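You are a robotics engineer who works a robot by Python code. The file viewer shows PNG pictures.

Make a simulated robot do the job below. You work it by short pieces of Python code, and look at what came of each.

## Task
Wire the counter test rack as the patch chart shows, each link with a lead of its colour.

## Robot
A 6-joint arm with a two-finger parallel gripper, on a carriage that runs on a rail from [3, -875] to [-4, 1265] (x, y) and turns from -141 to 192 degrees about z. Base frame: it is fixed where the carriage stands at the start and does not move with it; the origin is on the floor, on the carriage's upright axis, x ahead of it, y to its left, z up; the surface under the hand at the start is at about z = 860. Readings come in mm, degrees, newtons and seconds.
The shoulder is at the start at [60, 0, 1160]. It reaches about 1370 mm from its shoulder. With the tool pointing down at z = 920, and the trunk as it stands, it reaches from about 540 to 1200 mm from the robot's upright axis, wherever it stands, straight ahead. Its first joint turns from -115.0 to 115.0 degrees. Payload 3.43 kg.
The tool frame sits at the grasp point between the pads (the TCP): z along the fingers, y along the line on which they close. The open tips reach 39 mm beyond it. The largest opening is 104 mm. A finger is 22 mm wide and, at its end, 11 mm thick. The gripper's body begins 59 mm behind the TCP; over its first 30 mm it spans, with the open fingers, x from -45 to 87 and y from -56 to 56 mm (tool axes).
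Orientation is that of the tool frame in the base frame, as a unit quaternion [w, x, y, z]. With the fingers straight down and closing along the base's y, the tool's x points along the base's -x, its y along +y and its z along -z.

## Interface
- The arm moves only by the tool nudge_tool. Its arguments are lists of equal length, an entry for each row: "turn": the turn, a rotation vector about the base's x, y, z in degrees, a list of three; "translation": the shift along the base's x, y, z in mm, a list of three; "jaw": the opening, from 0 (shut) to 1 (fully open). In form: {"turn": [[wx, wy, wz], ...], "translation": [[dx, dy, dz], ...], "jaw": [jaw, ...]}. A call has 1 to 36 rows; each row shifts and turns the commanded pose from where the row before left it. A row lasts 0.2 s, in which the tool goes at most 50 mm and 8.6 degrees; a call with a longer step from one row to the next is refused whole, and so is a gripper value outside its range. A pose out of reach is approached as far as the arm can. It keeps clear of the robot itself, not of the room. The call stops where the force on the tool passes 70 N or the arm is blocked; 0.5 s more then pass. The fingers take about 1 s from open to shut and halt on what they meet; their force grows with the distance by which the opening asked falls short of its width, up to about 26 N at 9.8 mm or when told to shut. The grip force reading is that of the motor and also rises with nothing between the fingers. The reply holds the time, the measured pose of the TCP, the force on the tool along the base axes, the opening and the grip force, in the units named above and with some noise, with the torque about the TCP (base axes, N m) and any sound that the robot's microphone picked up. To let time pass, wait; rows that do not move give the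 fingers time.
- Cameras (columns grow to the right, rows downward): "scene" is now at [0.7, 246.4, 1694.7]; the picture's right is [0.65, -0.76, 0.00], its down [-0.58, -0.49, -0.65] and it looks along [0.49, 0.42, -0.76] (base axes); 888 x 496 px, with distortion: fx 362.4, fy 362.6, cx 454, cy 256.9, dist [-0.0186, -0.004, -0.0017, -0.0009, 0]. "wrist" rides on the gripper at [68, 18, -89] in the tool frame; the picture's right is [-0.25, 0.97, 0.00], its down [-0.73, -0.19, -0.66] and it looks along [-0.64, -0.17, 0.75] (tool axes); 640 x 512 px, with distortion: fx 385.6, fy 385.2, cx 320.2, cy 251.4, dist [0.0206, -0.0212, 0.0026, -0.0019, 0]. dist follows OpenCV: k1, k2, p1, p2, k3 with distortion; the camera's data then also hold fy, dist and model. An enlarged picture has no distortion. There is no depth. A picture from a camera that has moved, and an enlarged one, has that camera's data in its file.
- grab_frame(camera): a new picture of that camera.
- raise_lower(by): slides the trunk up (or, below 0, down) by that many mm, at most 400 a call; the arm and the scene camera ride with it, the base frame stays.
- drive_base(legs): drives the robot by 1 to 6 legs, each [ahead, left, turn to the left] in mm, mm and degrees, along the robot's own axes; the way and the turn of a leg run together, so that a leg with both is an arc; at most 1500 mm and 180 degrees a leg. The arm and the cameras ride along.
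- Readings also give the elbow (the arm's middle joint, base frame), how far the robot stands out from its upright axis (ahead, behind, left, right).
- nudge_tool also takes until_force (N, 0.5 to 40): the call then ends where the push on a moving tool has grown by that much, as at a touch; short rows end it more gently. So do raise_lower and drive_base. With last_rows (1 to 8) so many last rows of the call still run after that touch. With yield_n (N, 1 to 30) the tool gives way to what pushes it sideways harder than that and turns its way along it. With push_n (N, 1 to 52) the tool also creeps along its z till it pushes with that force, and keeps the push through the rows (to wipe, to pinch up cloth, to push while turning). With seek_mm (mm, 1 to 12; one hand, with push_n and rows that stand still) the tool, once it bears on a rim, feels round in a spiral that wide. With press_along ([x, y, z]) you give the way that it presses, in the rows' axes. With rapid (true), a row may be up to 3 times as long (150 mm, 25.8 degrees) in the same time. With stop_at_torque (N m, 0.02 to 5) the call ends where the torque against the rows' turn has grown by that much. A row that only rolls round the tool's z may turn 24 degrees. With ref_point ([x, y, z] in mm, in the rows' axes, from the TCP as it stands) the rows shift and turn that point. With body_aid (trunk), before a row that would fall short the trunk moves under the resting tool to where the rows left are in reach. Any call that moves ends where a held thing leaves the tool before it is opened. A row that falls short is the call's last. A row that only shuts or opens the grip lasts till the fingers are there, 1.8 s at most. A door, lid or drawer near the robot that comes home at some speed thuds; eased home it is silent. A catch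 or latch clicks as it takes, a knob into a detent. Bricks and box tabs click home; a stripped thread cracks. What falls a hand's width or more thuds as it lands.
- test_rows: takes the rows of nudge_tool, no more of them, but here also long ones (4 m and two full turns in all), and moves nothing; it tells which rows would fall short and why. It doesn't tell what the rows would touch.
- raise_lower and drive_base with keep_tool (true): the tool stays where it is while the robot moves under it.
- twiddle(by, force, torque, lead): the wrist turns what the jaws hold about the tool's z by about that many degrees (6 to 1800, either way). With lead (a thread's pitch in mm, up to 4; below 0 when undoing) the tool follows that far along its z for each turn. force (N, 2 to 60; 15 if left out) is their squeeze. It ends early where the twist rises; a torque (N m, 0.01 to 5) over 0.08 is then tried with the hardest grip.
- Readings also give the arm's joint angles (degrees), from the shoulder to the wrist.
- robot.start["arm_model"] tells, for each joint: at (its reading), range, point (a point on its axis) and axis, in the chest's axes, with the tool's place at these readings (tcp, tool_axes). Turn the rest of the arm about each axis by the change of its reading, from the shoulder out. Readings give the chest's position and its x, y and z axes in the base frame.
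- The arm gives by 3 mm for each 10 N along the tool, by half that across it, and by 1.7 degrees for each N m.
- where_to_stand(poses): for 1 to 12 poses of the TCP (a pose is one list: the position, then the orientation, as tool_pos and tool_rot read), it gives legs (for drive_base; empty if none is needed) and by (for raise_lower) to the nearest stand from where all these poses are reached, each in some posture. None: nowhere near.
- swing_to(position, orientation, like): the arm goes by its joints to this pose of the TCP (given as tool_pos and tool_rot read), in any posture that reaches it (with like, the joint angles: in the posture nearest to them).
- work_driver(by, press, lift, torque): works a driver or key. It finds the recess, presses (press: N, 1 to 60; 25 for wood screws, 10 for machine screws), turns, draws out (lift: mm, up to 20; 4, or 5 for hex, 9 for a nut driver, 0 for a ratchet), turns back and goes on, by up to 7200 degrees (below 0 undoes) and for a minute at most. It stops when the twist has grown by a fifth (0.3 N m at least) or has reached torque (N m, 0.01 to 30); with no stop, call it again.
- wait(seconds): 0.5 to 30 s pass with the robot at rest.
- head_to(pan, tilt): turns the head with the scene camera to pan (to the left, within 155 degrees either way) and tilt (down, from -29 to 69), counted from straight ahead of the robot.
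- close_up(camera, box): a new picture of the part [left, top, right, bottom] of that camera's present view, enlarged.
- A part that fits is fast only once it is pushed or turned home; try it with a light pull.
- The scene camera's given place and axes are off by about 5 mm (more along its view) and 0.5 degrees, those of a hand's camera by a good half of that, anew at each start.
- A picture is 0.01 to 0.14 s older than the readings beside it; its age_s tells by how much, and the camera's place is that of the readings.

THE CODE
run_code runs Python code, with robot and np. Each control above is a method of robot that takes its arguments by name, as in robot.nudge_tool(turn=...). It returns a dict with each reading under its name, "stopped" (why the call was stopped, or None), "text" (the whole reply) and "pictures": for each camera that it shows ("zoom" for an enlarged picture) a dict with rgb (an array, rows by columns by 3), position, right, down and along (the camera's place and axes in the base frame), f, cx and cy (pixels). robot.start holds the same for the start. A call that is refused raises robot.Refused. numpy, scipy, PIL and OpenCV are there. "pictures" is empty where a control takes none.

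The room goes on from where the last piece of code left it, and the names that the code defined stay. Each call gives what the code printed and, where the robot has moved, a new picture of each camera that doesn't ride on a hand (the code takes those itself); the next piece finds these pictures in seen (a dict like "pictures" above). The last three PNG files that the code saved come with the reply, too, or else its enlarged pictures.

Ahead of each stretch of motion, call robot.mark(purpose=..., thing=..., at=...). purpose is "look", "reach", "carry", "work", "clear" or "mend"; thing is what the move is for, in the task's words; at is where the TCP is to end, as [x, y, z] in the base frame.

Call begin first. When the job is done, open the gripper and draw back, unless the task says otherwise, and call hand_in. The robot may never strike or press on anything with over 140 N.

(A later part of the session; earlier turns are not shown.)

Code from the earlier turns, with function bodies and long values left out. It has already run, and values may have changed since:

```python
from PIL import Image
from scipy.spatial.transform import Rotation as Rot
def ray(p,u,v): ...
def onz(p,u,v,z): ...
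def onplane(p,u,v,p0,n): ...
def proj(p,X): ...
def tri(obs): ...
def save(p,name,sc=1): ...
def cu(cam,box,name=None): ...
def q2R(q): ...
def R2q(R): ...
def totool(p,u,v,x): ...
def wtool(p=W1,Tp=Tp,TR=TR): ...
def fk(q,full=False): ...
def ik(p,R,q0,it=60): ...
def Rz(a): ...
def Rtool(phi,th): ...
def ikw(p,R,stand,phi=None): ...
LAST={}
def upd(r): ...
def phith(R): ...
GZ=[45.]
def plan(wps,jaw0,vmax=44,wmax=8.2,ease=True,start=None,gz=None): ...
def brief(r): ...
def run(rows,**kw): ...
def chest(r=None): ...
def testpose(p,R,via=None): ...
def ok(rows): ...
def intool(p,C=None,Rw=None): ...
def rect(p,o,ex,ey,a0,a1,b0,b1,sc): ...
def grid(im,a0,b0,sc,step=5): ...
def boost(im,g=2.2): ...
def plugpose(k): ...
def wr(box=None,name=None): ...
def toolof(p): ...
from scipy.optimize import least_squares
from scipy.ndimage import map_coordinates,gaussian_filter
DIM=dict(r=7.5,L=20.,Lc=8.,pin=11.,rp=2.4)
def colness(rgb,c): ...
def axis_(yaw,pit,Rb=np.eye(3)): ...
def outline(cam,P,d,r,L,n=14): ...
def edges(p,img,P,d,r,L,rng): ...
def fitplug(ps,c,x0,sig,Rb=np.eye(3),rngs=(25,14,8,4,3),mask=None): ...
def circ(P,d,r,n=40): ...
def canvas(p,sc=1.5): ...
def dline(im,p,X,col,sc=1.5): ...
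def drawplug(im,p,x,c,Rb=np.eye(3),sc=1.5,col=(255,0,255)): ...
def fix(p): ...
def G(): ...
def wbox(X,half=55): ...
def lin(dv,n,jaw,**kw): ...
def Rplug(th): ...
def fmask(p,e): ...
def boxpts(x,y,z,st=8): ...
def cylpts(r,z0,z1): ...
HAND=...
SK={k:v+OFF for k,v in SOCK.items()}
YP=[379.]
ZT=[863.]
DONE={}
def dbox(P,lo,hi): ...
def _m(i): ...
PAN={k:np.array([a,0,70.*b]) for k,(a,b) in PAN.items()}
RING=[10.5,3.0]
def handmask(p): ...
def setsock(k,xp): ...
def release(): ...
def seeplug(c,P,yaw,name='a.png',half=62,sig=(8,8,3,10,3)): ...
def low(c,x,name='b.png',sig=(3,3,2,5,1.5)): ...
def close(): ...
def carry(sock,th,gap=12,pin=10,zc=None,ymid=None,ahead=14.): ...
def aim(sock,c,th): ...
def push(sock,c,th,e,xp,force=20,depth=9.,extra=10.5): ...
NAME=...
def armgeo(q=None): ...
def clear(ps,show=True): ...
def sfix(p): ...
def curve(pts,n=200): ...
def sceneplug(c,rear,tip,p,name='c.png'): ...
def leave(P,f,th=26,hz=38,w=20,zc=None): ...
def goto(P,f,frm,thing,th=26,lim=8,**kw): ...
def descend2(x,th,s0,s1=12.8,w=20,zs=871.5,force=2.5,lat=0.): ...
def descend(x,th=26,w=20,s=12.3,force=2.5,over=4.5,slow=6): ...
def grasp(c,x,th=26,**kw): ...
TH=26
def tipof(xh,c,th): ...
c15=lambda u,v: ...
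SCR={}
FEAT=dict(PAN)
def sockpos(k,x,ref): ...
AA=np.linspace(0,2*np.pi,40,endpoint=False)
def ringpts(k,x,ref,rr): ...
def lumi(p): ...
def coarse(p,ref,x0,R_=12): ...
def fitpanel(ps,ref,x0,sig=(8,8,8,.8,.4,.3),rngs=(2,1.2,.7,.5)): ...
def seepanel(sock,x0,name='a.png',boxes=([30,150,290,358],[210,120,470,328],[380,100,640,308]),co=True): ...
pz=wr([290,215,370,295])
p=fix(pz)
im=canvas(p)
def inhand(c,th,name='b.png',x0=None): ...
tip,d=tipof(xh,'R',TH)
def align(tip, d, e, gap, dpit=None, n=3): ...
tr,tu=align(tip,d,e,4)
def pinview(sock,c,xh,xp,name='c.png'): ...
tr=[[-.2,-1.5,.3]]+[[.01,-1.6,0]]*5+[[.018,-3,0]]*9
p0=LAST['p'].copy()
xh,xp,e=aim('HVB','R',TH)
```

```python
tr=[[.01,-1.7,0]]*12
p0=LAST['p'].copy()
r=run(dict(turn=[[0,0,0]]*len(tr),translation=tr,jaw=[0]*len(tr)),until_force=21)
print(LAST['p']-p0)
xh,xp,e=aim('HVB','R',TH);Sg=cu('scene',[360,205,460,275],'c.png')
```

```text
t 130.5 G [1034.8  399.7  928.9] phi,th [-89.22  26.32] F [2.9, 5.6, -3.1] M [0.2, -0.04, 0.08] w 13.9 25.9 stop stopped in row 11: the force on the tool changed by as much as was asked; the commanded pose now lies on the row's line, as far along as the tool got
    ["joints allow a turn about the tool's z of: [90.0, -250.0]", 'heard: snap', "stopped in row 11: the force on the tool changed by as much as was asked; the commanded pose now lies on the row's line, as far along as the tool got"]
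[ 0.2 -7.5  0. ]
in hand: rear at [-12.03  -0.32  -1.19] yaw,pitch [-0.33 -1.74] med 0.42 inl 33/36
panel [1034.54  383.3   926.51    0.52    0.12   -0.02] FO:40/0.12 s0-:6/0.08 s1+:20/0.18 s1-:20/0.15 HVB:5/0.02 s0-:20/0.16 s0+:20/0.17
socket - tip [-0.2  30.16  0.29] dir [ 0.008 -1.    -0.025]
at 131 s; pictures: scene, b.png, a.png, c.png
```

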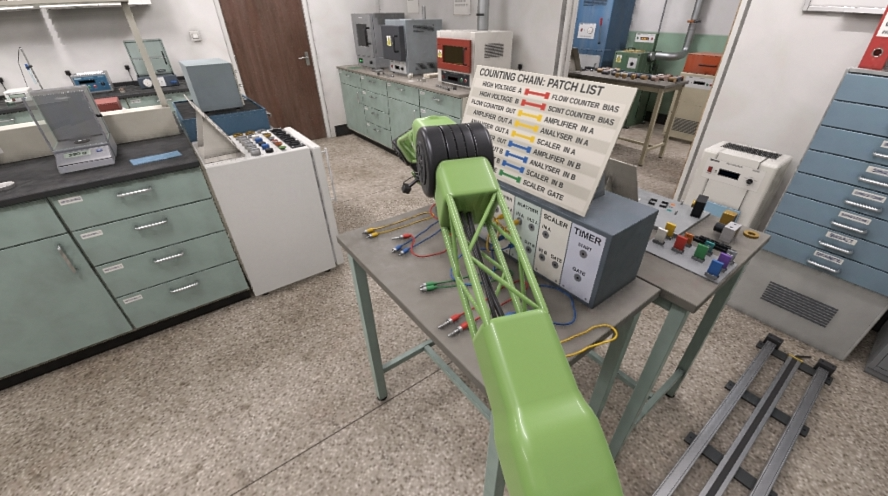

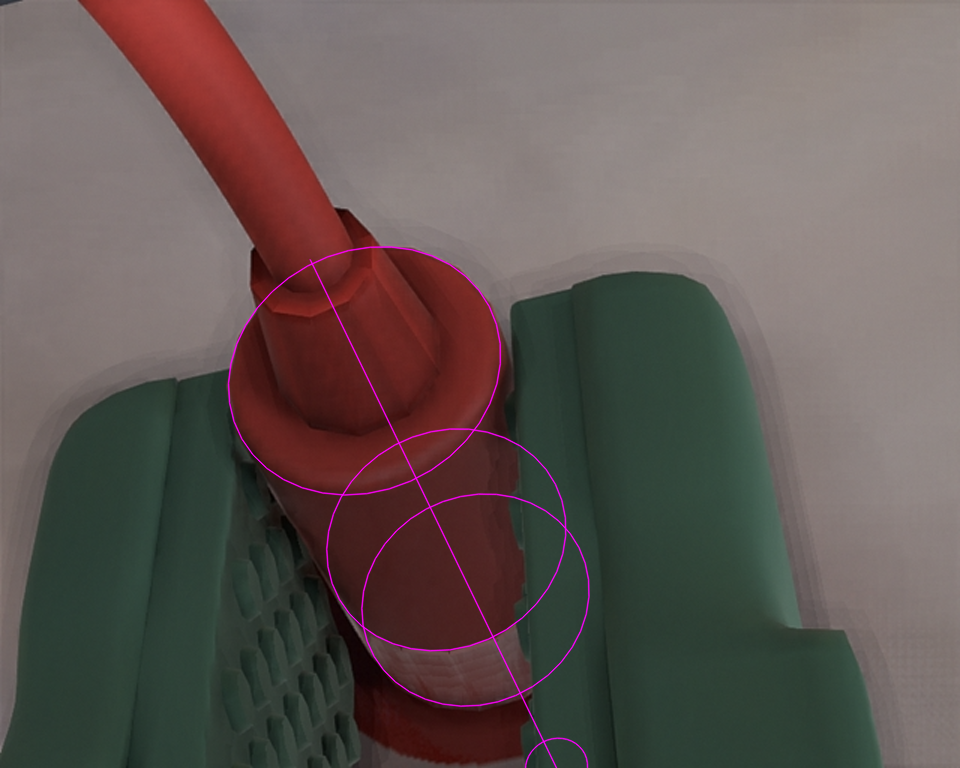

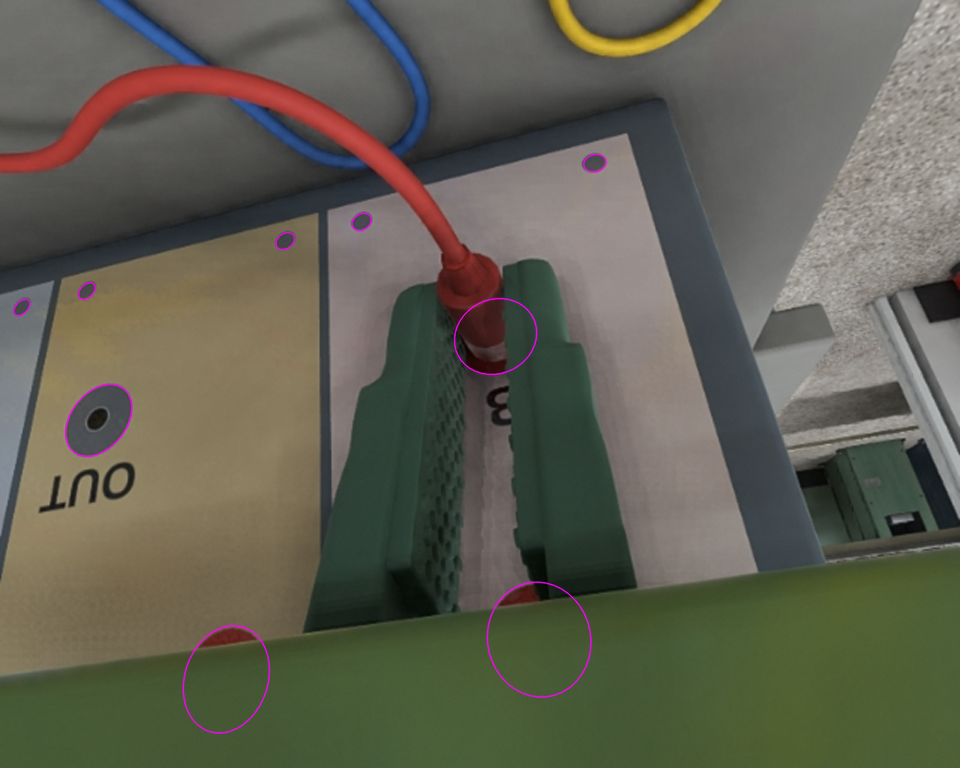

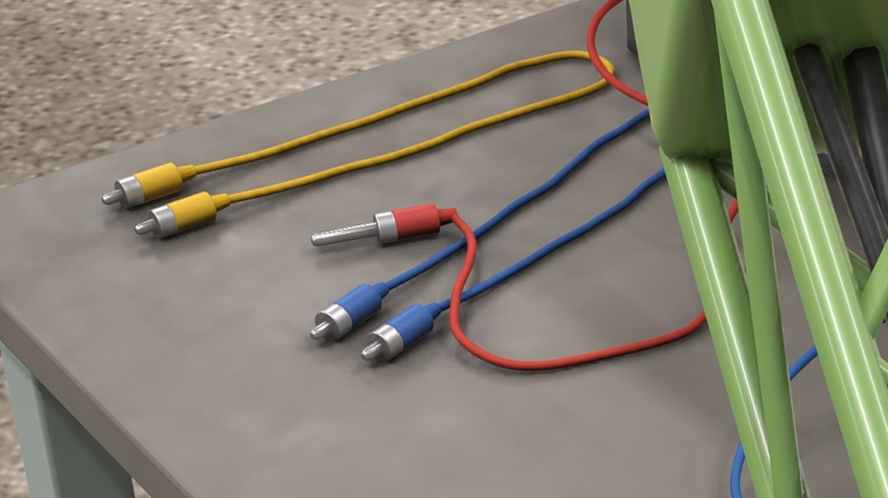

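```python
DONE['HVB']='R'
def setsocks():
    # socket places in the arm's readings: x drifts a little with reach
    for j in PAN:
        x=PAN[j][0];SK[j]=np.array([np.interp(x,[480,689,737.5,1039],[481.5,688.5,736,1034.5]),np.interp(x,[480,737,1039],[380,380.7,382.3]),926.8+PAN[j][2]])
setsocks();YP[0]=381.5
P,f=sceneplug('R',(438,216),(312,240),Sg)
r=goto(P,f,'HVB','red lead, second plug')
x=seeplug('R',P,f,half=75);wr(None,'b.png')
```

```text
scene plug [994.6 558.2 870. ] 73.9 58.1
clear [(36.1, 'wrist-rack', 20), (46.4, 'wrist-chart', 20), (49.7, 'fing-rack', 0), (51.6, 'cam-rack', 20)] of 21 q [  -1.   53.    0.   65.   28.   69. -110.]
t 132.3 G [1034.6  398.6  929.2] phi,th [-89.2   27.07] F [0.5, 0.2, -0.9] M [-0.07, 0.03, 0.02] w 25.7 0.1 stop None
    ['mean force: [0.25, 0.03, -0.12]', "joints allow a turn about the tool's z of: [90.0, -250.0]"]
t 137.3 G [995.4 567.8 908.6] phi,th [73.87 26.43] F [-0.8, 0.6, 0.8] M [-0.03, -0.01, -0.02] w 19.6 0.0 stop None
    ["joints allow a turn about the tool's z of: [280.0, -60.0]"]
plug [996.62 555.27 870.58  72.2   -0.99] med 0.25 inl 70/70
at 137 s; pictures: scene, a.png, b.png
```

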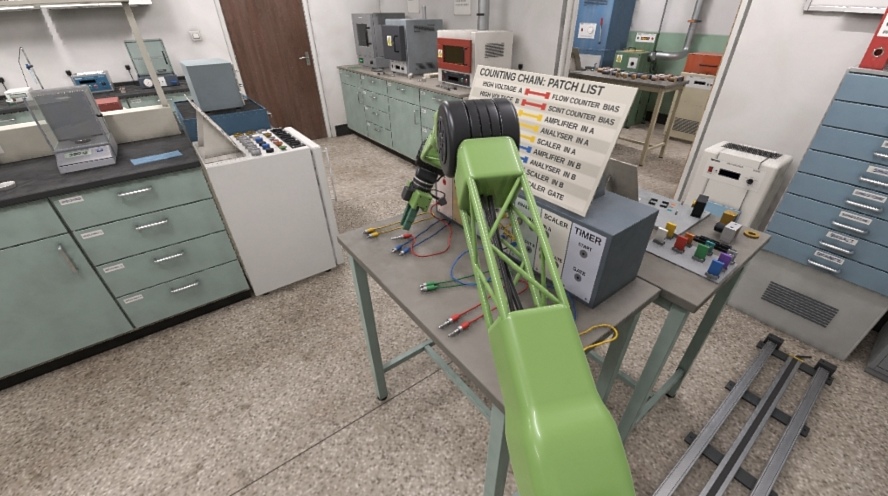

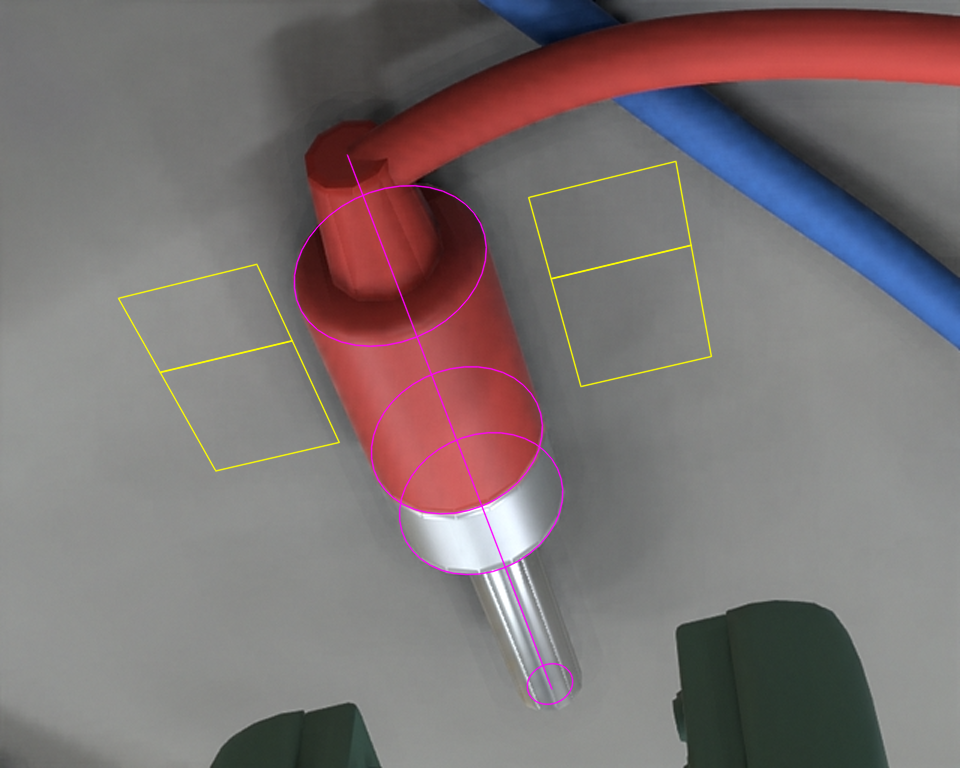

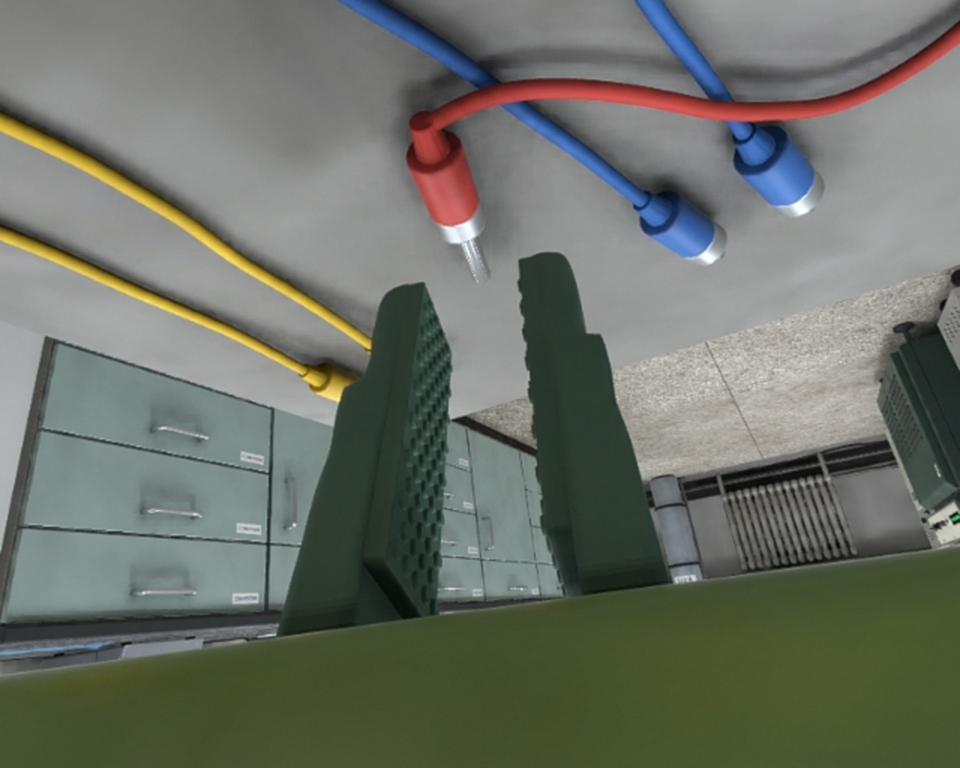

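```python
xh0=grasp('R',x,s=12.8)
rows,ps=carry('SB',TH+.5,pin=31,ahead=15,gap=12)
assert clear(ps)>8;ok(rows)
robot.mark(purpose='carry',thing='red lead to SCINT COUNTER BIAS',at=[float(v) for v in ps[-1][0]])
r=run(rows)
xh,xp,e=aim('SB','R',TH);Sg=cu('scene',[360,185,520,295],'c.png')
```

```text
clear [(24.9, 'wrist-rack', 7), (37.8, 'wrist-chart', 6), (49.3, 'cam-rack', 0), (57.0, 'fore-rack', 7)] of 8 q [  -1.   54.    0.   66.   29.   66. -110.]
t 140.5 G [1001.7  567.2  869.5] phi,th [72.53 26.  ] F [-0.2, -0.6, 0.5] M [-0.01, 0.0, 0.0] w 19.6 0.1 stop stopped in row 14: the force on the tool changed by as much as was asked; the commanded pose now lies on the row's line, as far along as the tool got
    ["joints allow a turn about the tool's z of: [280.0, -60.0]", "stopped in row 14: the force on the tool changed by as much as was asked; the commanded pose now lies on the row's line, as far along as the tool got"]
plug [999.11 554.32 869.51  72.35  -1.04] rel [-13.06  -1.42   0.02] med 0.25 inl 69/69
t 141.5 G [1001.7  567.2  869.5] phi,th [72.27 26.1 ] F [0.9, 0.7, 0.3] M [0.0, 0.02, -0.01] w 14.0 25.9 stop None
    ['mean force: [0.12, -0.3, 0.03]', "joints allow a turn about the tool's z of: [280.0, -60.0]"]
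in hand: rear at [-13.16  -0.28   0.34] yaw,pitch [-0.29 -1.36] med 0.27 inl 39/42
clear [(27.1, 'wrist-rack', 0), (38.9, 'wrist-chart', 0), (46.8, 'fing-rack', 21), (52.3, 'cam-rack', 0)] of 22 q [ -3.  39.   0.  83. -32.  52.  86.]
t 146.4 G [874.9 438.9 996.9] phi,th [-89.92  26.64] F [0.7, 0.5, 0.8] M [-0.01, 0.0, 0.03] w 14.0 25.8 stop None
    ["joints allow a turn about the tool's z of: [80.0, -250.0]"]
in hand: rear at [-13.28  -0.34   0.15] yaw,pitch [-0.29 -1.93] med 0.38 inl 29/29
panel [872.06 380.67 996.77   0.48   0.05   0.2 ] SO:35/0.19 AIA:40/0.37 AOA:30/0.47 AIB:40/0.06 AOB:27/0.07 NIA:6/0.46 NIB:24/0.15 s4+:15/0.09 FO:23/0.04 SB:15/0.16 SO:40/0.19 FB:40/0.13 FO:40/0.09
socket - tip [ -2.27 -12.94   1.22] dir [-0.004 -1.    -0.023]
at 147 s; pictures: scene, b.png, a.png, c.png
```

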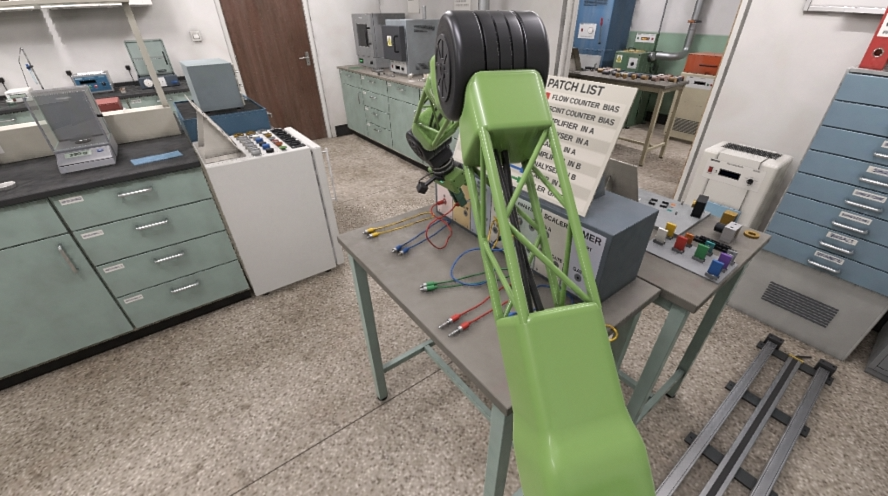

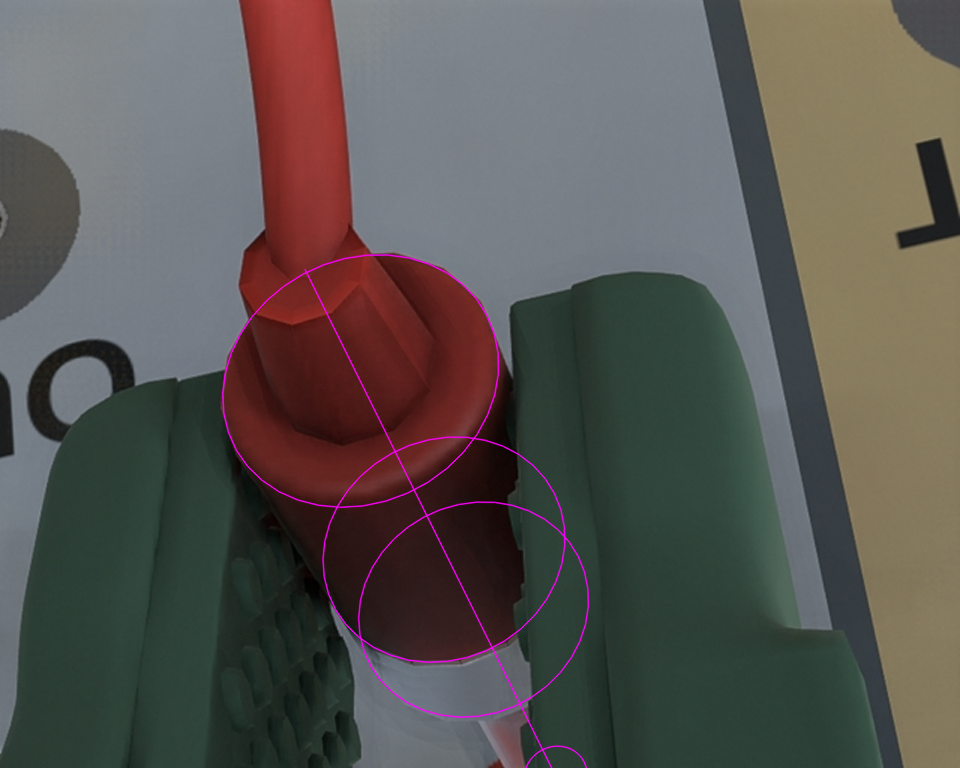

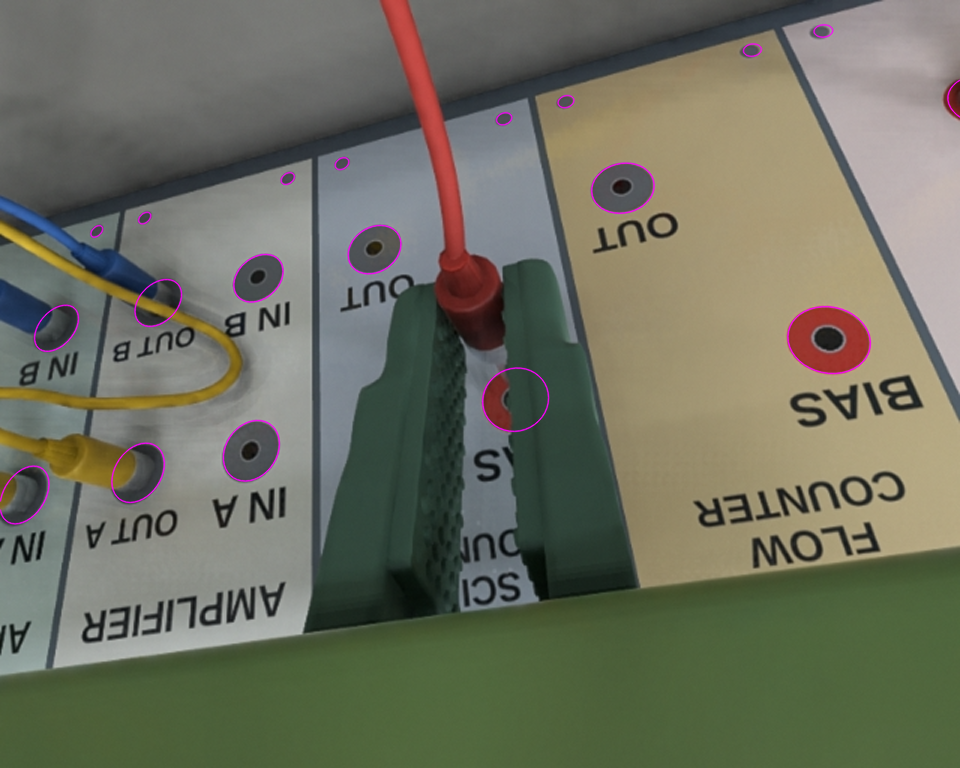

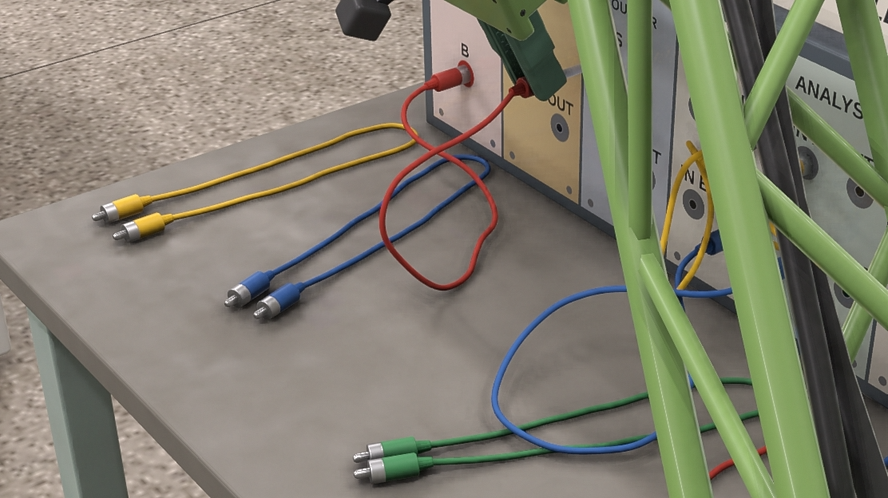

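```python
def pushred(sock,xh,xp,e,th):
    tip,d=tipof(xh,'R',th);d=d+[0,0,.006]
    tr,tu=align(tip,d,e,3.5)
    more=[[.01,-1.6,0]]*5+[[.018,-3,0]]*8
    robot.mark(purpose='work',thing='plug red lead into '+NAME[sock],at=[float(v) for v in LAST['p']+e+[0,-30,0]])
    r=run(dict(turn=tu+[[0,0,0]]*len(more),translation=tr+more,jaw=[0]*(3+len(more))),until_force=10)
    xh,xp,e=aim(sock,'R',th)
    if e[1]>15:
        n=int(np.ceil((30.2-e[1]+11)/1.7))
        r=run(dict(turn=[[0,0,0]]*n,translation=[[.01,-1.7,0]]*n,jaw=[0]*n),until_force=21)
        xh,xp,e=aim(sock,'R',th)
    return xh,xp,e
xh,xp,e=pushred('SB',xh,xp,e,TH);Sg=cu('scene',[360,185,520,295],'c.png')
```

```text
t 150.3 G [873.8 407.7 997.9] phi,th [-89.06  26.66] F [4.1, 1.1, -1.1] M [0.04, -0.07, 0.09] w 14.0 26.1 stop stopped in row 16: the force on the tool changed by as much as was asked; the commanded pose now lies on the row's line, as far along as the tool got
    ["joints allow a turn about the tool's z of: [90.0, -250.0]", "stopped in row 16: the force on the tool changed by as much as was asked; the commanded pose now lies on the row's line, as far along as the tool got"]
in hand: rear at [-13.08  -0.37  -0.1 ] yaw,pitch [-0.32 -1.39] med 0.34 inl 33/38
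panel [873.9  381.39 996.6    0.47  -0.02   0.29] AIA:40/0.26 AOA:24/0.32 AIB:19/0.06 AOB:28/0.11 SB:8/0.07 SO:16/0.17 FB:40/0.06
socket - tip [ 0.08 19.2  -0.27] dir [ 0.011 -1.    -0.013]
t 153.1 G [871.4 397.5 997.7] phi,th [-88.9   26.48] F [4.1, 7.4, -2.1] M [0.23, -0.05, 0.05] w 14.0 26.3 stop stopped in row 12: the force on the tool changed by as much as was asked; the commanded pose now lies on the row's line, as far along as the tool got
    ["joints allow a turn about the tool's z of: [90.0, -250.0]", 'heard: snap', "stopped in row 12: the force on the tool changed by as much as was asked; the commanded pose now lies on the row's line, as far along as the tool got"]
in hand: rear at [-13.12  -0.35  -0.16] yaw,pitch [-0.34 -1.24] med 0.52 inl 32/33
panel [871.13 381.85 996.32   0.53   0.08   0.15] AIA:40/0.13 AOA:12/0.11 AIB:7/0.29 AOB:12/0.35 SB:6/0.06 SO:6/0.06 FB:40/0.03
socket - tip [-0.43 29.77 -0.28] dir [ 0.013 -1.    -0.013]
at 153 s; pictures: scene, b.png, a.png, c.png
```

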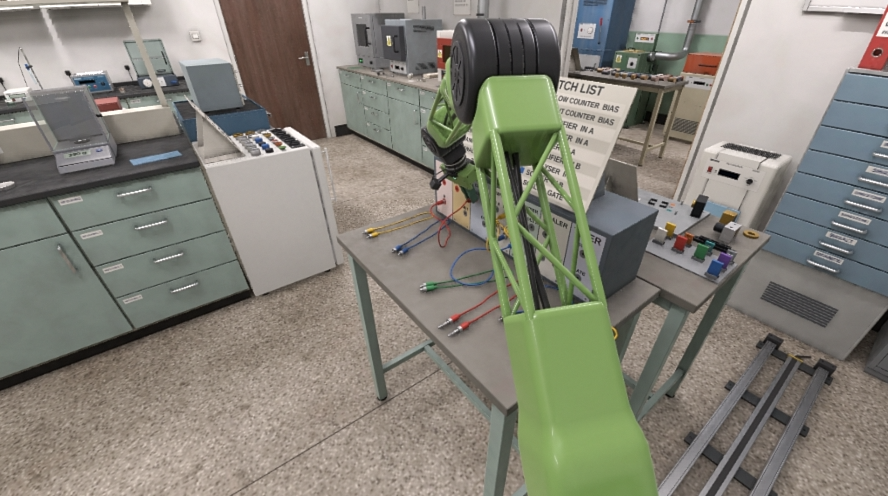

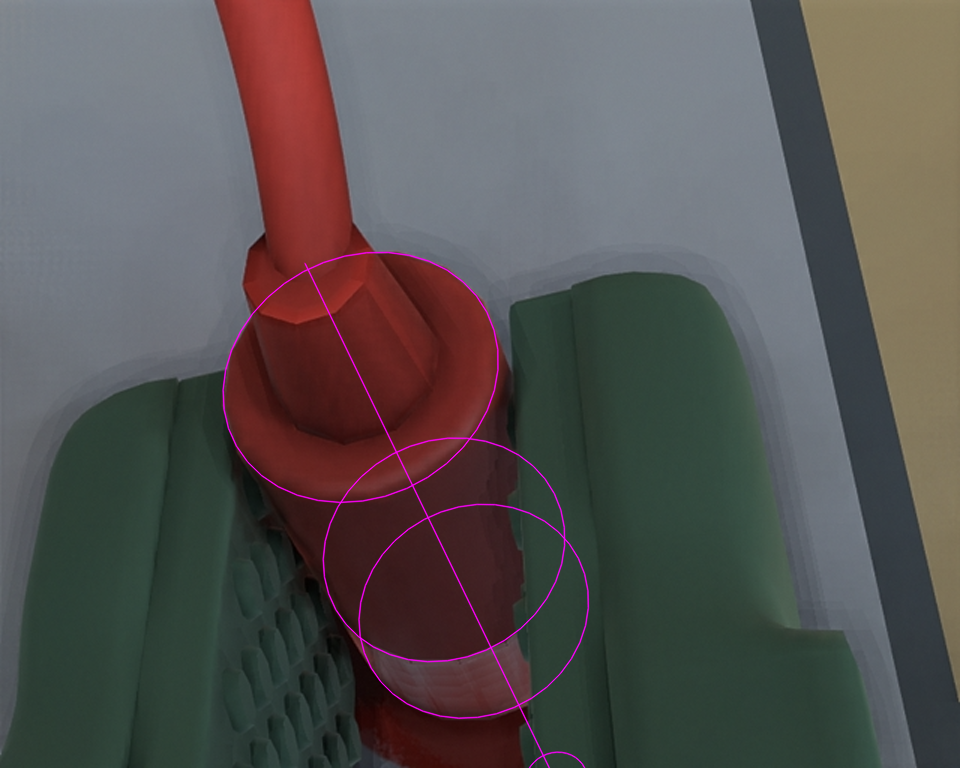

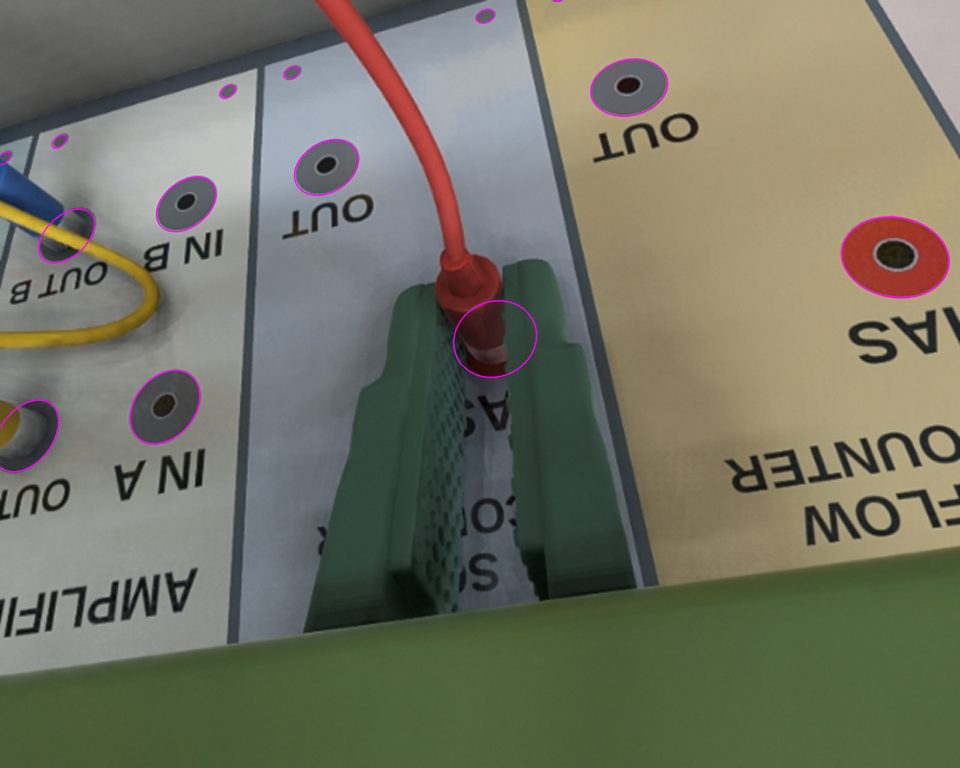

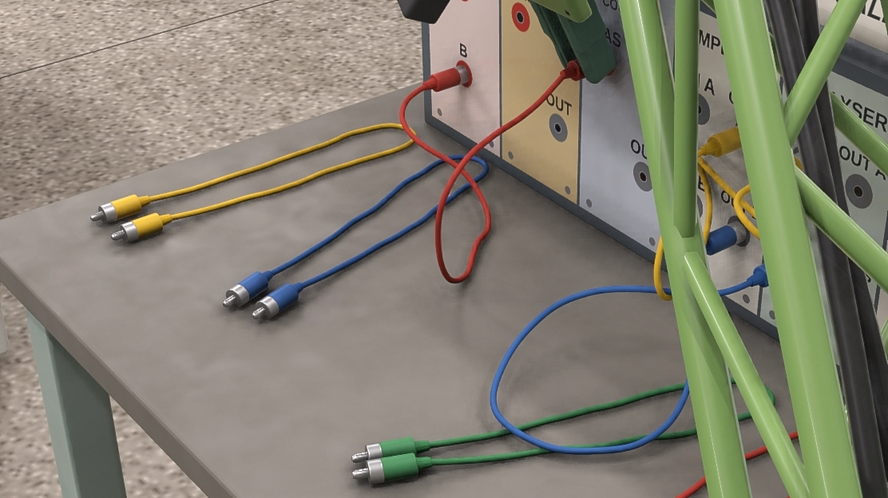

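```python
DONE['SB']='R'
Sb=cu('scene',[385,235,425,265],'c.png')
P,f=sceneplug('B',(295,291),(254,317),Sg)
Pa,fa=sceneplug('B',(266,279),(225,304),Sg)
r=goto(P,f,'SB','far blue lead, first plug',zc=1040)
x=seeplug('B',P,f,half=70);wr(None,'b.png')
```

```text
scene plug [927.6 606.4 870. ] 105.9 39.3
scene plug [952.5 614.2 870. ] 105.6 38.8
clear [(41.2, 'fing-plug SB', 0), (48.6, 'fing-rack', 0), (57.5, 'cam-plug SB', 20), (71.7, 'fing-chart', 0)] of 25 q [  -3.   49.    0.   72.   21.   76. -136.]
t 154.1 G [872.4 396.4 996.7] phi,th [-89.08  26.4 ] F [0.0, 0.3, 0.5] M [0.04, -0.05, 0.04] w 26.4 0.1 stop None
    ['mean force: [-0.12, 0.34, -0.36]', "joints allow a turn about the tool's z of: [90.0, -250.0]"]
t 160.0 G [925.8 616.7 908.6] phi,th [105.73  26.87] F [0.9, -0.2, -0.8] M [-0.02, -0.01, -0.03] w 20.4 0.1 stop None
    ["joints allow a turn about the tool's z of: [300.0, -30.0]"]
plug [931.69 604.68 870.05 106.38  -0.93] med 0.25 inl 70/70
at 160 s; pictures: scene, c.png, a.png, b.png
```

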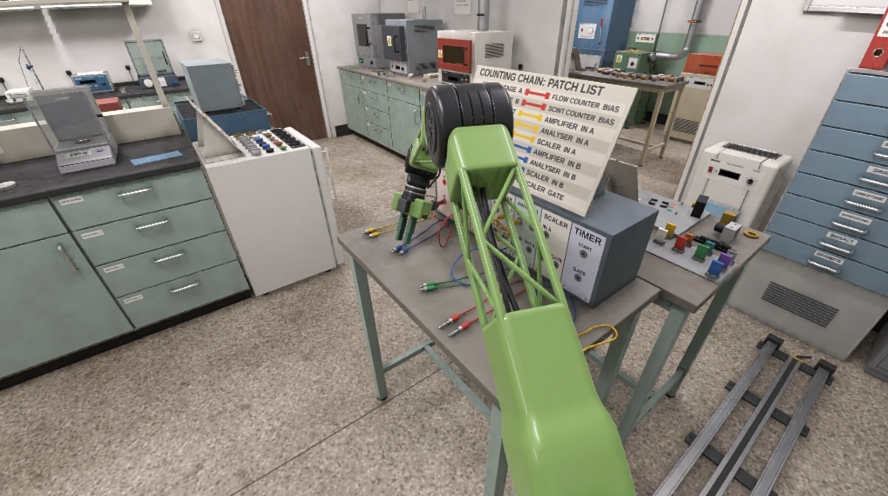

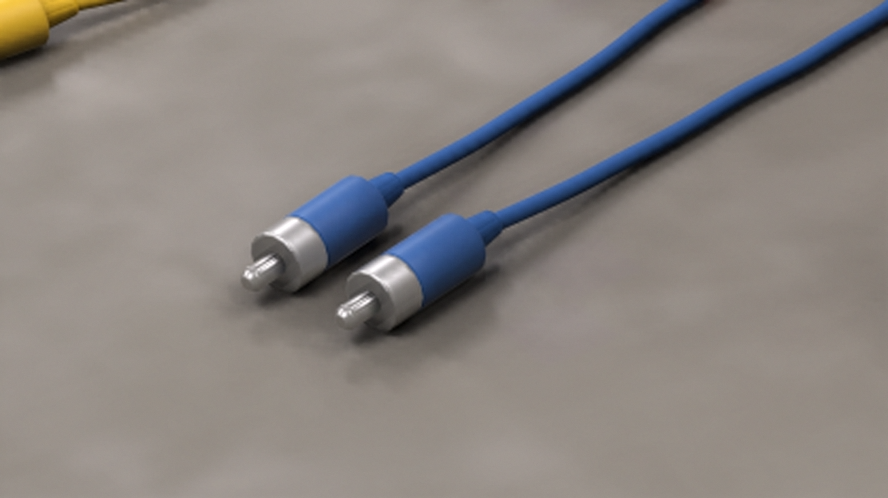

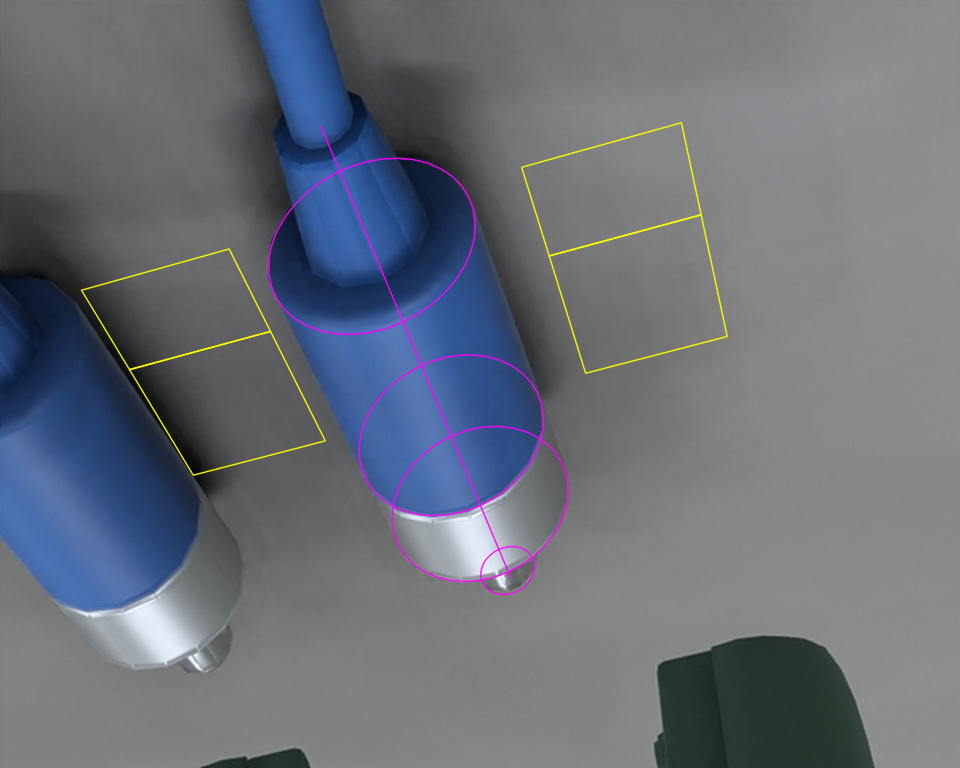

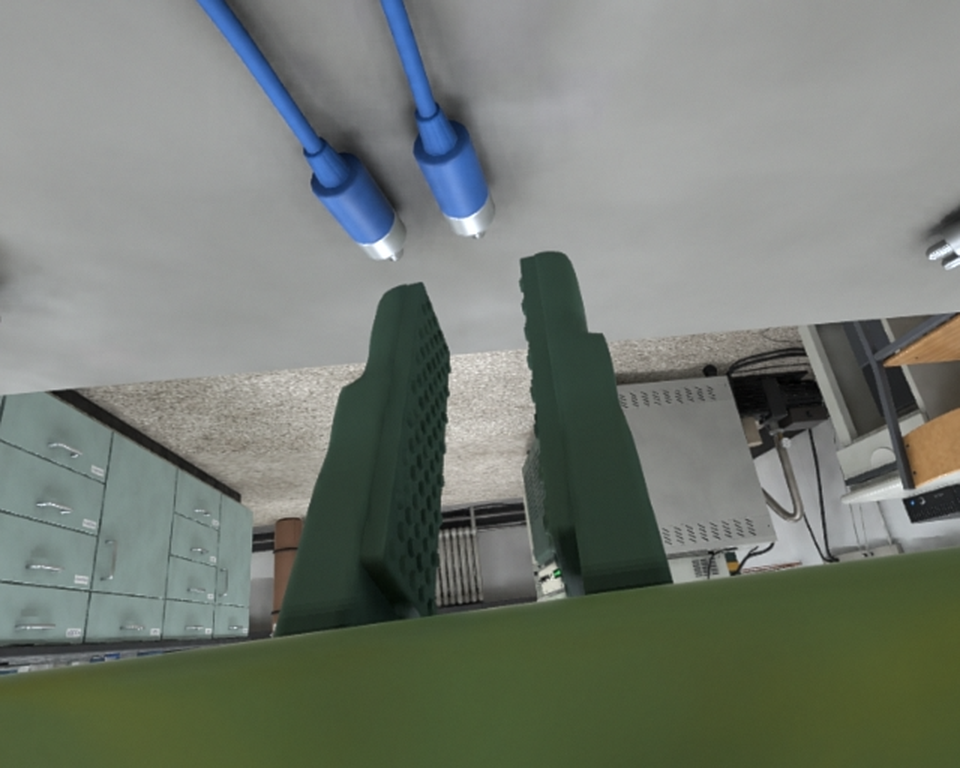

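```python
def clear(ps,show=True):
    best={};pc,Rc=chest();q=np.array(LAST['r']['joint angles'],float)
    cn=np.array([0,np.cos(np.radians(20)),np.sin(np.radians(20))]);cu_=np.array([0,-cn[2],cn[1]])
    for i,(p,R) in enumerate(ps):
        parts={n:p+Hh@R.T for n,Hh in HAND.items()}
        q,e=ik(Rc.T@(p-pc),Rc.T@R,q);_,_,pts,axs=armgeo(q);a5=axs[4]/np.linalg.norm(axs[4]);a4=axs[3]/np.linalg.norm(axs[3]);a3=np.cross(a4,a5)
        parts['wrist']=np.vstack([circ(pts[4]+t*a5,a5,41,20) for t in(-48,0,48)])
        parts['fore']=np.array([pts[4]-s*a4+u*w*a5+v*w*a3 for s,w in((35,42),(100,52),(200,60),(300,65)) for u in(-1,0,1) for v in(-1,0,1)])
        for n,P in parts.items():
            ds={'rack':dbox(P,[428,180,850],[1103,YP[0],1076]).min()}
            Q=P-[0,368,1085];ds['chart']=dbox(np.stack([Q[:,0],Q@cn,Q@cu_],1),[508,-8,-5],[1022,0,282]).min()
            if n!='fing': ds['table']=P[:,2].min()-ZT[0]
            for k in DONE:
                s=SK[k];ds['plug '+k]=min(dbox(P,[s[0]-7,s[1],s[2]-7],[s[0]+7,s[1]+28,s[2]+7]).min(),dbox(P,[s[0]-3.5,s[1],s[2]-3.5],[s[0]+3.5,s[1]+38,s[2]+3.5]).min())
            for k,v in ds.items():
                if v<best.get((n,k),(1e9,))[0]: best[(n,k)]=(v,i)
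    o=sorted((round(float(v[0]),1),'-'.join(k),v[1]) for k,v in best.items())[:4]
    if show: print('clear',o,'of',len(ps),'q',q.round())
    return o[0][0]
HAND['body']=boxpts((-30,30),(-57,57),(-120,-60),4)
xs=x.copy();d=axis_(x[3],0);xs[:3]+=1.8*np.array([-d[1],d[0],0])
descend(xs,TH,s=12.3);x2=low('B',x)
s=SK['AIB'];print(clear([(np.array([s[0],s[1]+14,s[2]])-18.6*Rtool(-90,26)[:,2],Rtool(-90,26))]))
```

```text
clear [(57.4, 'cam-table', 7), (64.2, 'body-table', 7), (73.6, 'wrist-rack', 7), (77.2, 'cam-plug SB', 0)] of 8 q [  -3.   51.    0.   73.   21.   74. -137.]
t 163.1 G [923.6 617.8 869.7] phi,th [106.18  25.88] F [-0.1, -0.1, 0.1] M [-0.01, -0.02, 0.01] w 20.4 0.1 stop stopped in row 13: the force on the tool changed by as much as was asked; the commanded pose now lies on the row's line, as far along as the tool got
    ["joints allow a turn about the tool's z of: [310.0, -30.0]", "stopped in row 13: the force on the tool changed by as much as was asked; the commanded pose now lies on the row's line, as far along as the tool got"]
plug [930.44 605.25 869.81 105.87  -1.55] rel [-13.92  -3.05   0.14] med 0.25 inl 68/70
clear [(2.3, 'body-plug AOA', 0), (3.4, 'fing-rack', 0), (8.7, 'box-rack', 0), (12.2, 'fing-plug AOB', 0)] of 1 q [   3.   38.    0.   96.  -37.   40. -270.]
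2.3
at 163 s; pictures: scene, b.png
```

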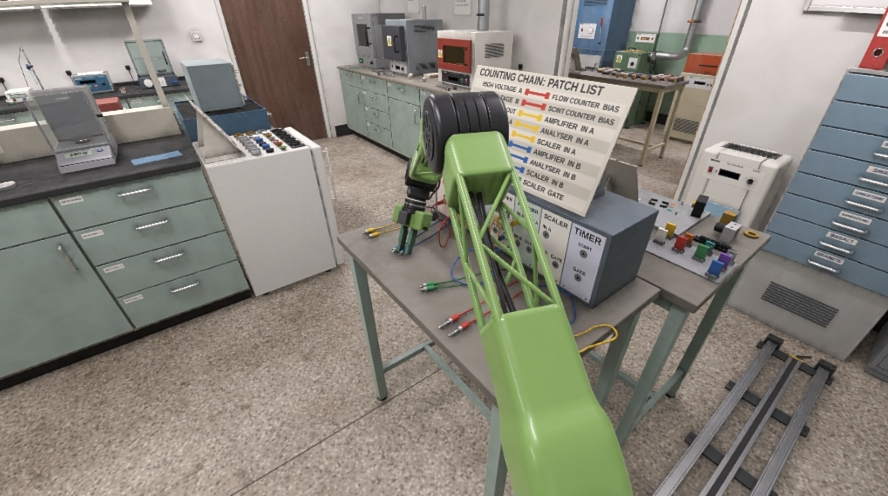

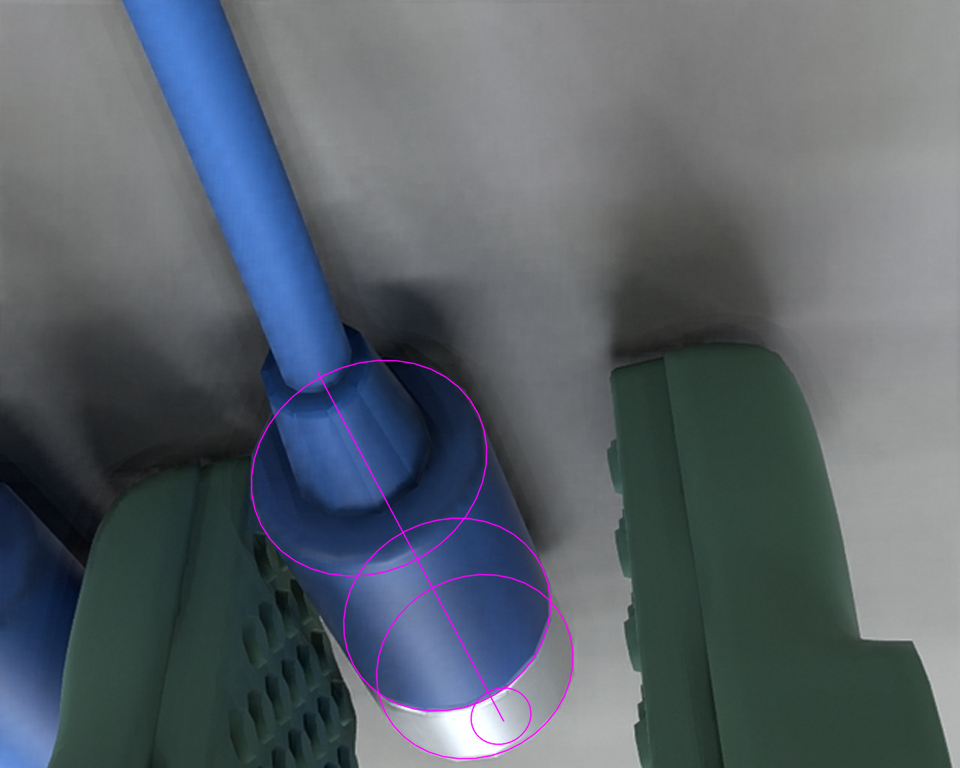

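```python
close();xh0=inhand('B',TH,None)
g0=G();s=SK['AIB'];ge=np.array([s[0],s[1]+16+10+14,s[2]])
rows,ps=plan([([g0[0]-5,g0[1],905],100,TH,0),([850,600,945],20,TH,0),([790,545,955],-55,TH,0),([ge[0]+2,ge[1]+45,s[2]+12],-87,TH,0),(ge,-89.6,TH,0)],0)
assert clear(ps)>8;ok(rows)
robot.mark(purpose='carry',thing='blue lead to AMPLIFIER IN B',at=[float(v) for v in ps[-1][0]])
r=run(rows)
xh,xp,e=aim('AIB','B',TH);Sg=cu('scene',[370,190,530,300],'c.png')
```

```text
t 163.7 G [924.1 615.6 870. ] phi,th [106.18  25.88] F [-0.4, 0.7, -0.1] M [-0.01, 0.0, -0.01] w 13.9 25.3 stop None
    ['mean force: [-0.05, -0.16, -0.21]', "joints allow a turn about the tool's z of: [310.0, -30.0]"]
in hand: rear at [-12.43  -0.23  -0.47] yaw,pitch [-0.29 -0.14] med 0.27 inl 44/44
clear [(12.4, 'fing-plug AOB', 26), (14.0, 'body-plug AOA', 26), (24.9, 'box-plug AOA', 26), (25.4, 'fing-plug AOA', 26)] of 27 q [  1.  37.   0.  98. -38.  39.  92.]
t 169.6 G [781.5 422.9 928. ] phi,th [-89.68  25.83] F [-0.1, 0.2, 0.1] M [-0.01, -0.02, -0.01] w 13.9 26.0 stop None
    ["joints allow a turn about the tool's z of: [80.0, -260.0]"]
in hand: rear at [-12.25  -0.36  -0.89] yaw,pitch [-0.32 -0.51] med 0.29 inl 37/37
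panel [780.77 381.12 926.24   0.36   0.19   0.  ] NIB:30/0.07 NOB:28/0.05 s3-:20/0.17 s4+:14/0.30 s4-:11/0.29 SO:28/0.07 AIB:11/0.15 s2-:20/0.20 s3+:20/0.22 s3-:20/0.17 SO:40/0.11 s1-:6/0.21 s2+:20/0.18 s2-:20/0.18
socket - tip [ -0.33 -16.48  -0.43] dir [-0.    -1.    -0.012]
at 170 s; pictures: scene, b.png, a.png, c.png
```

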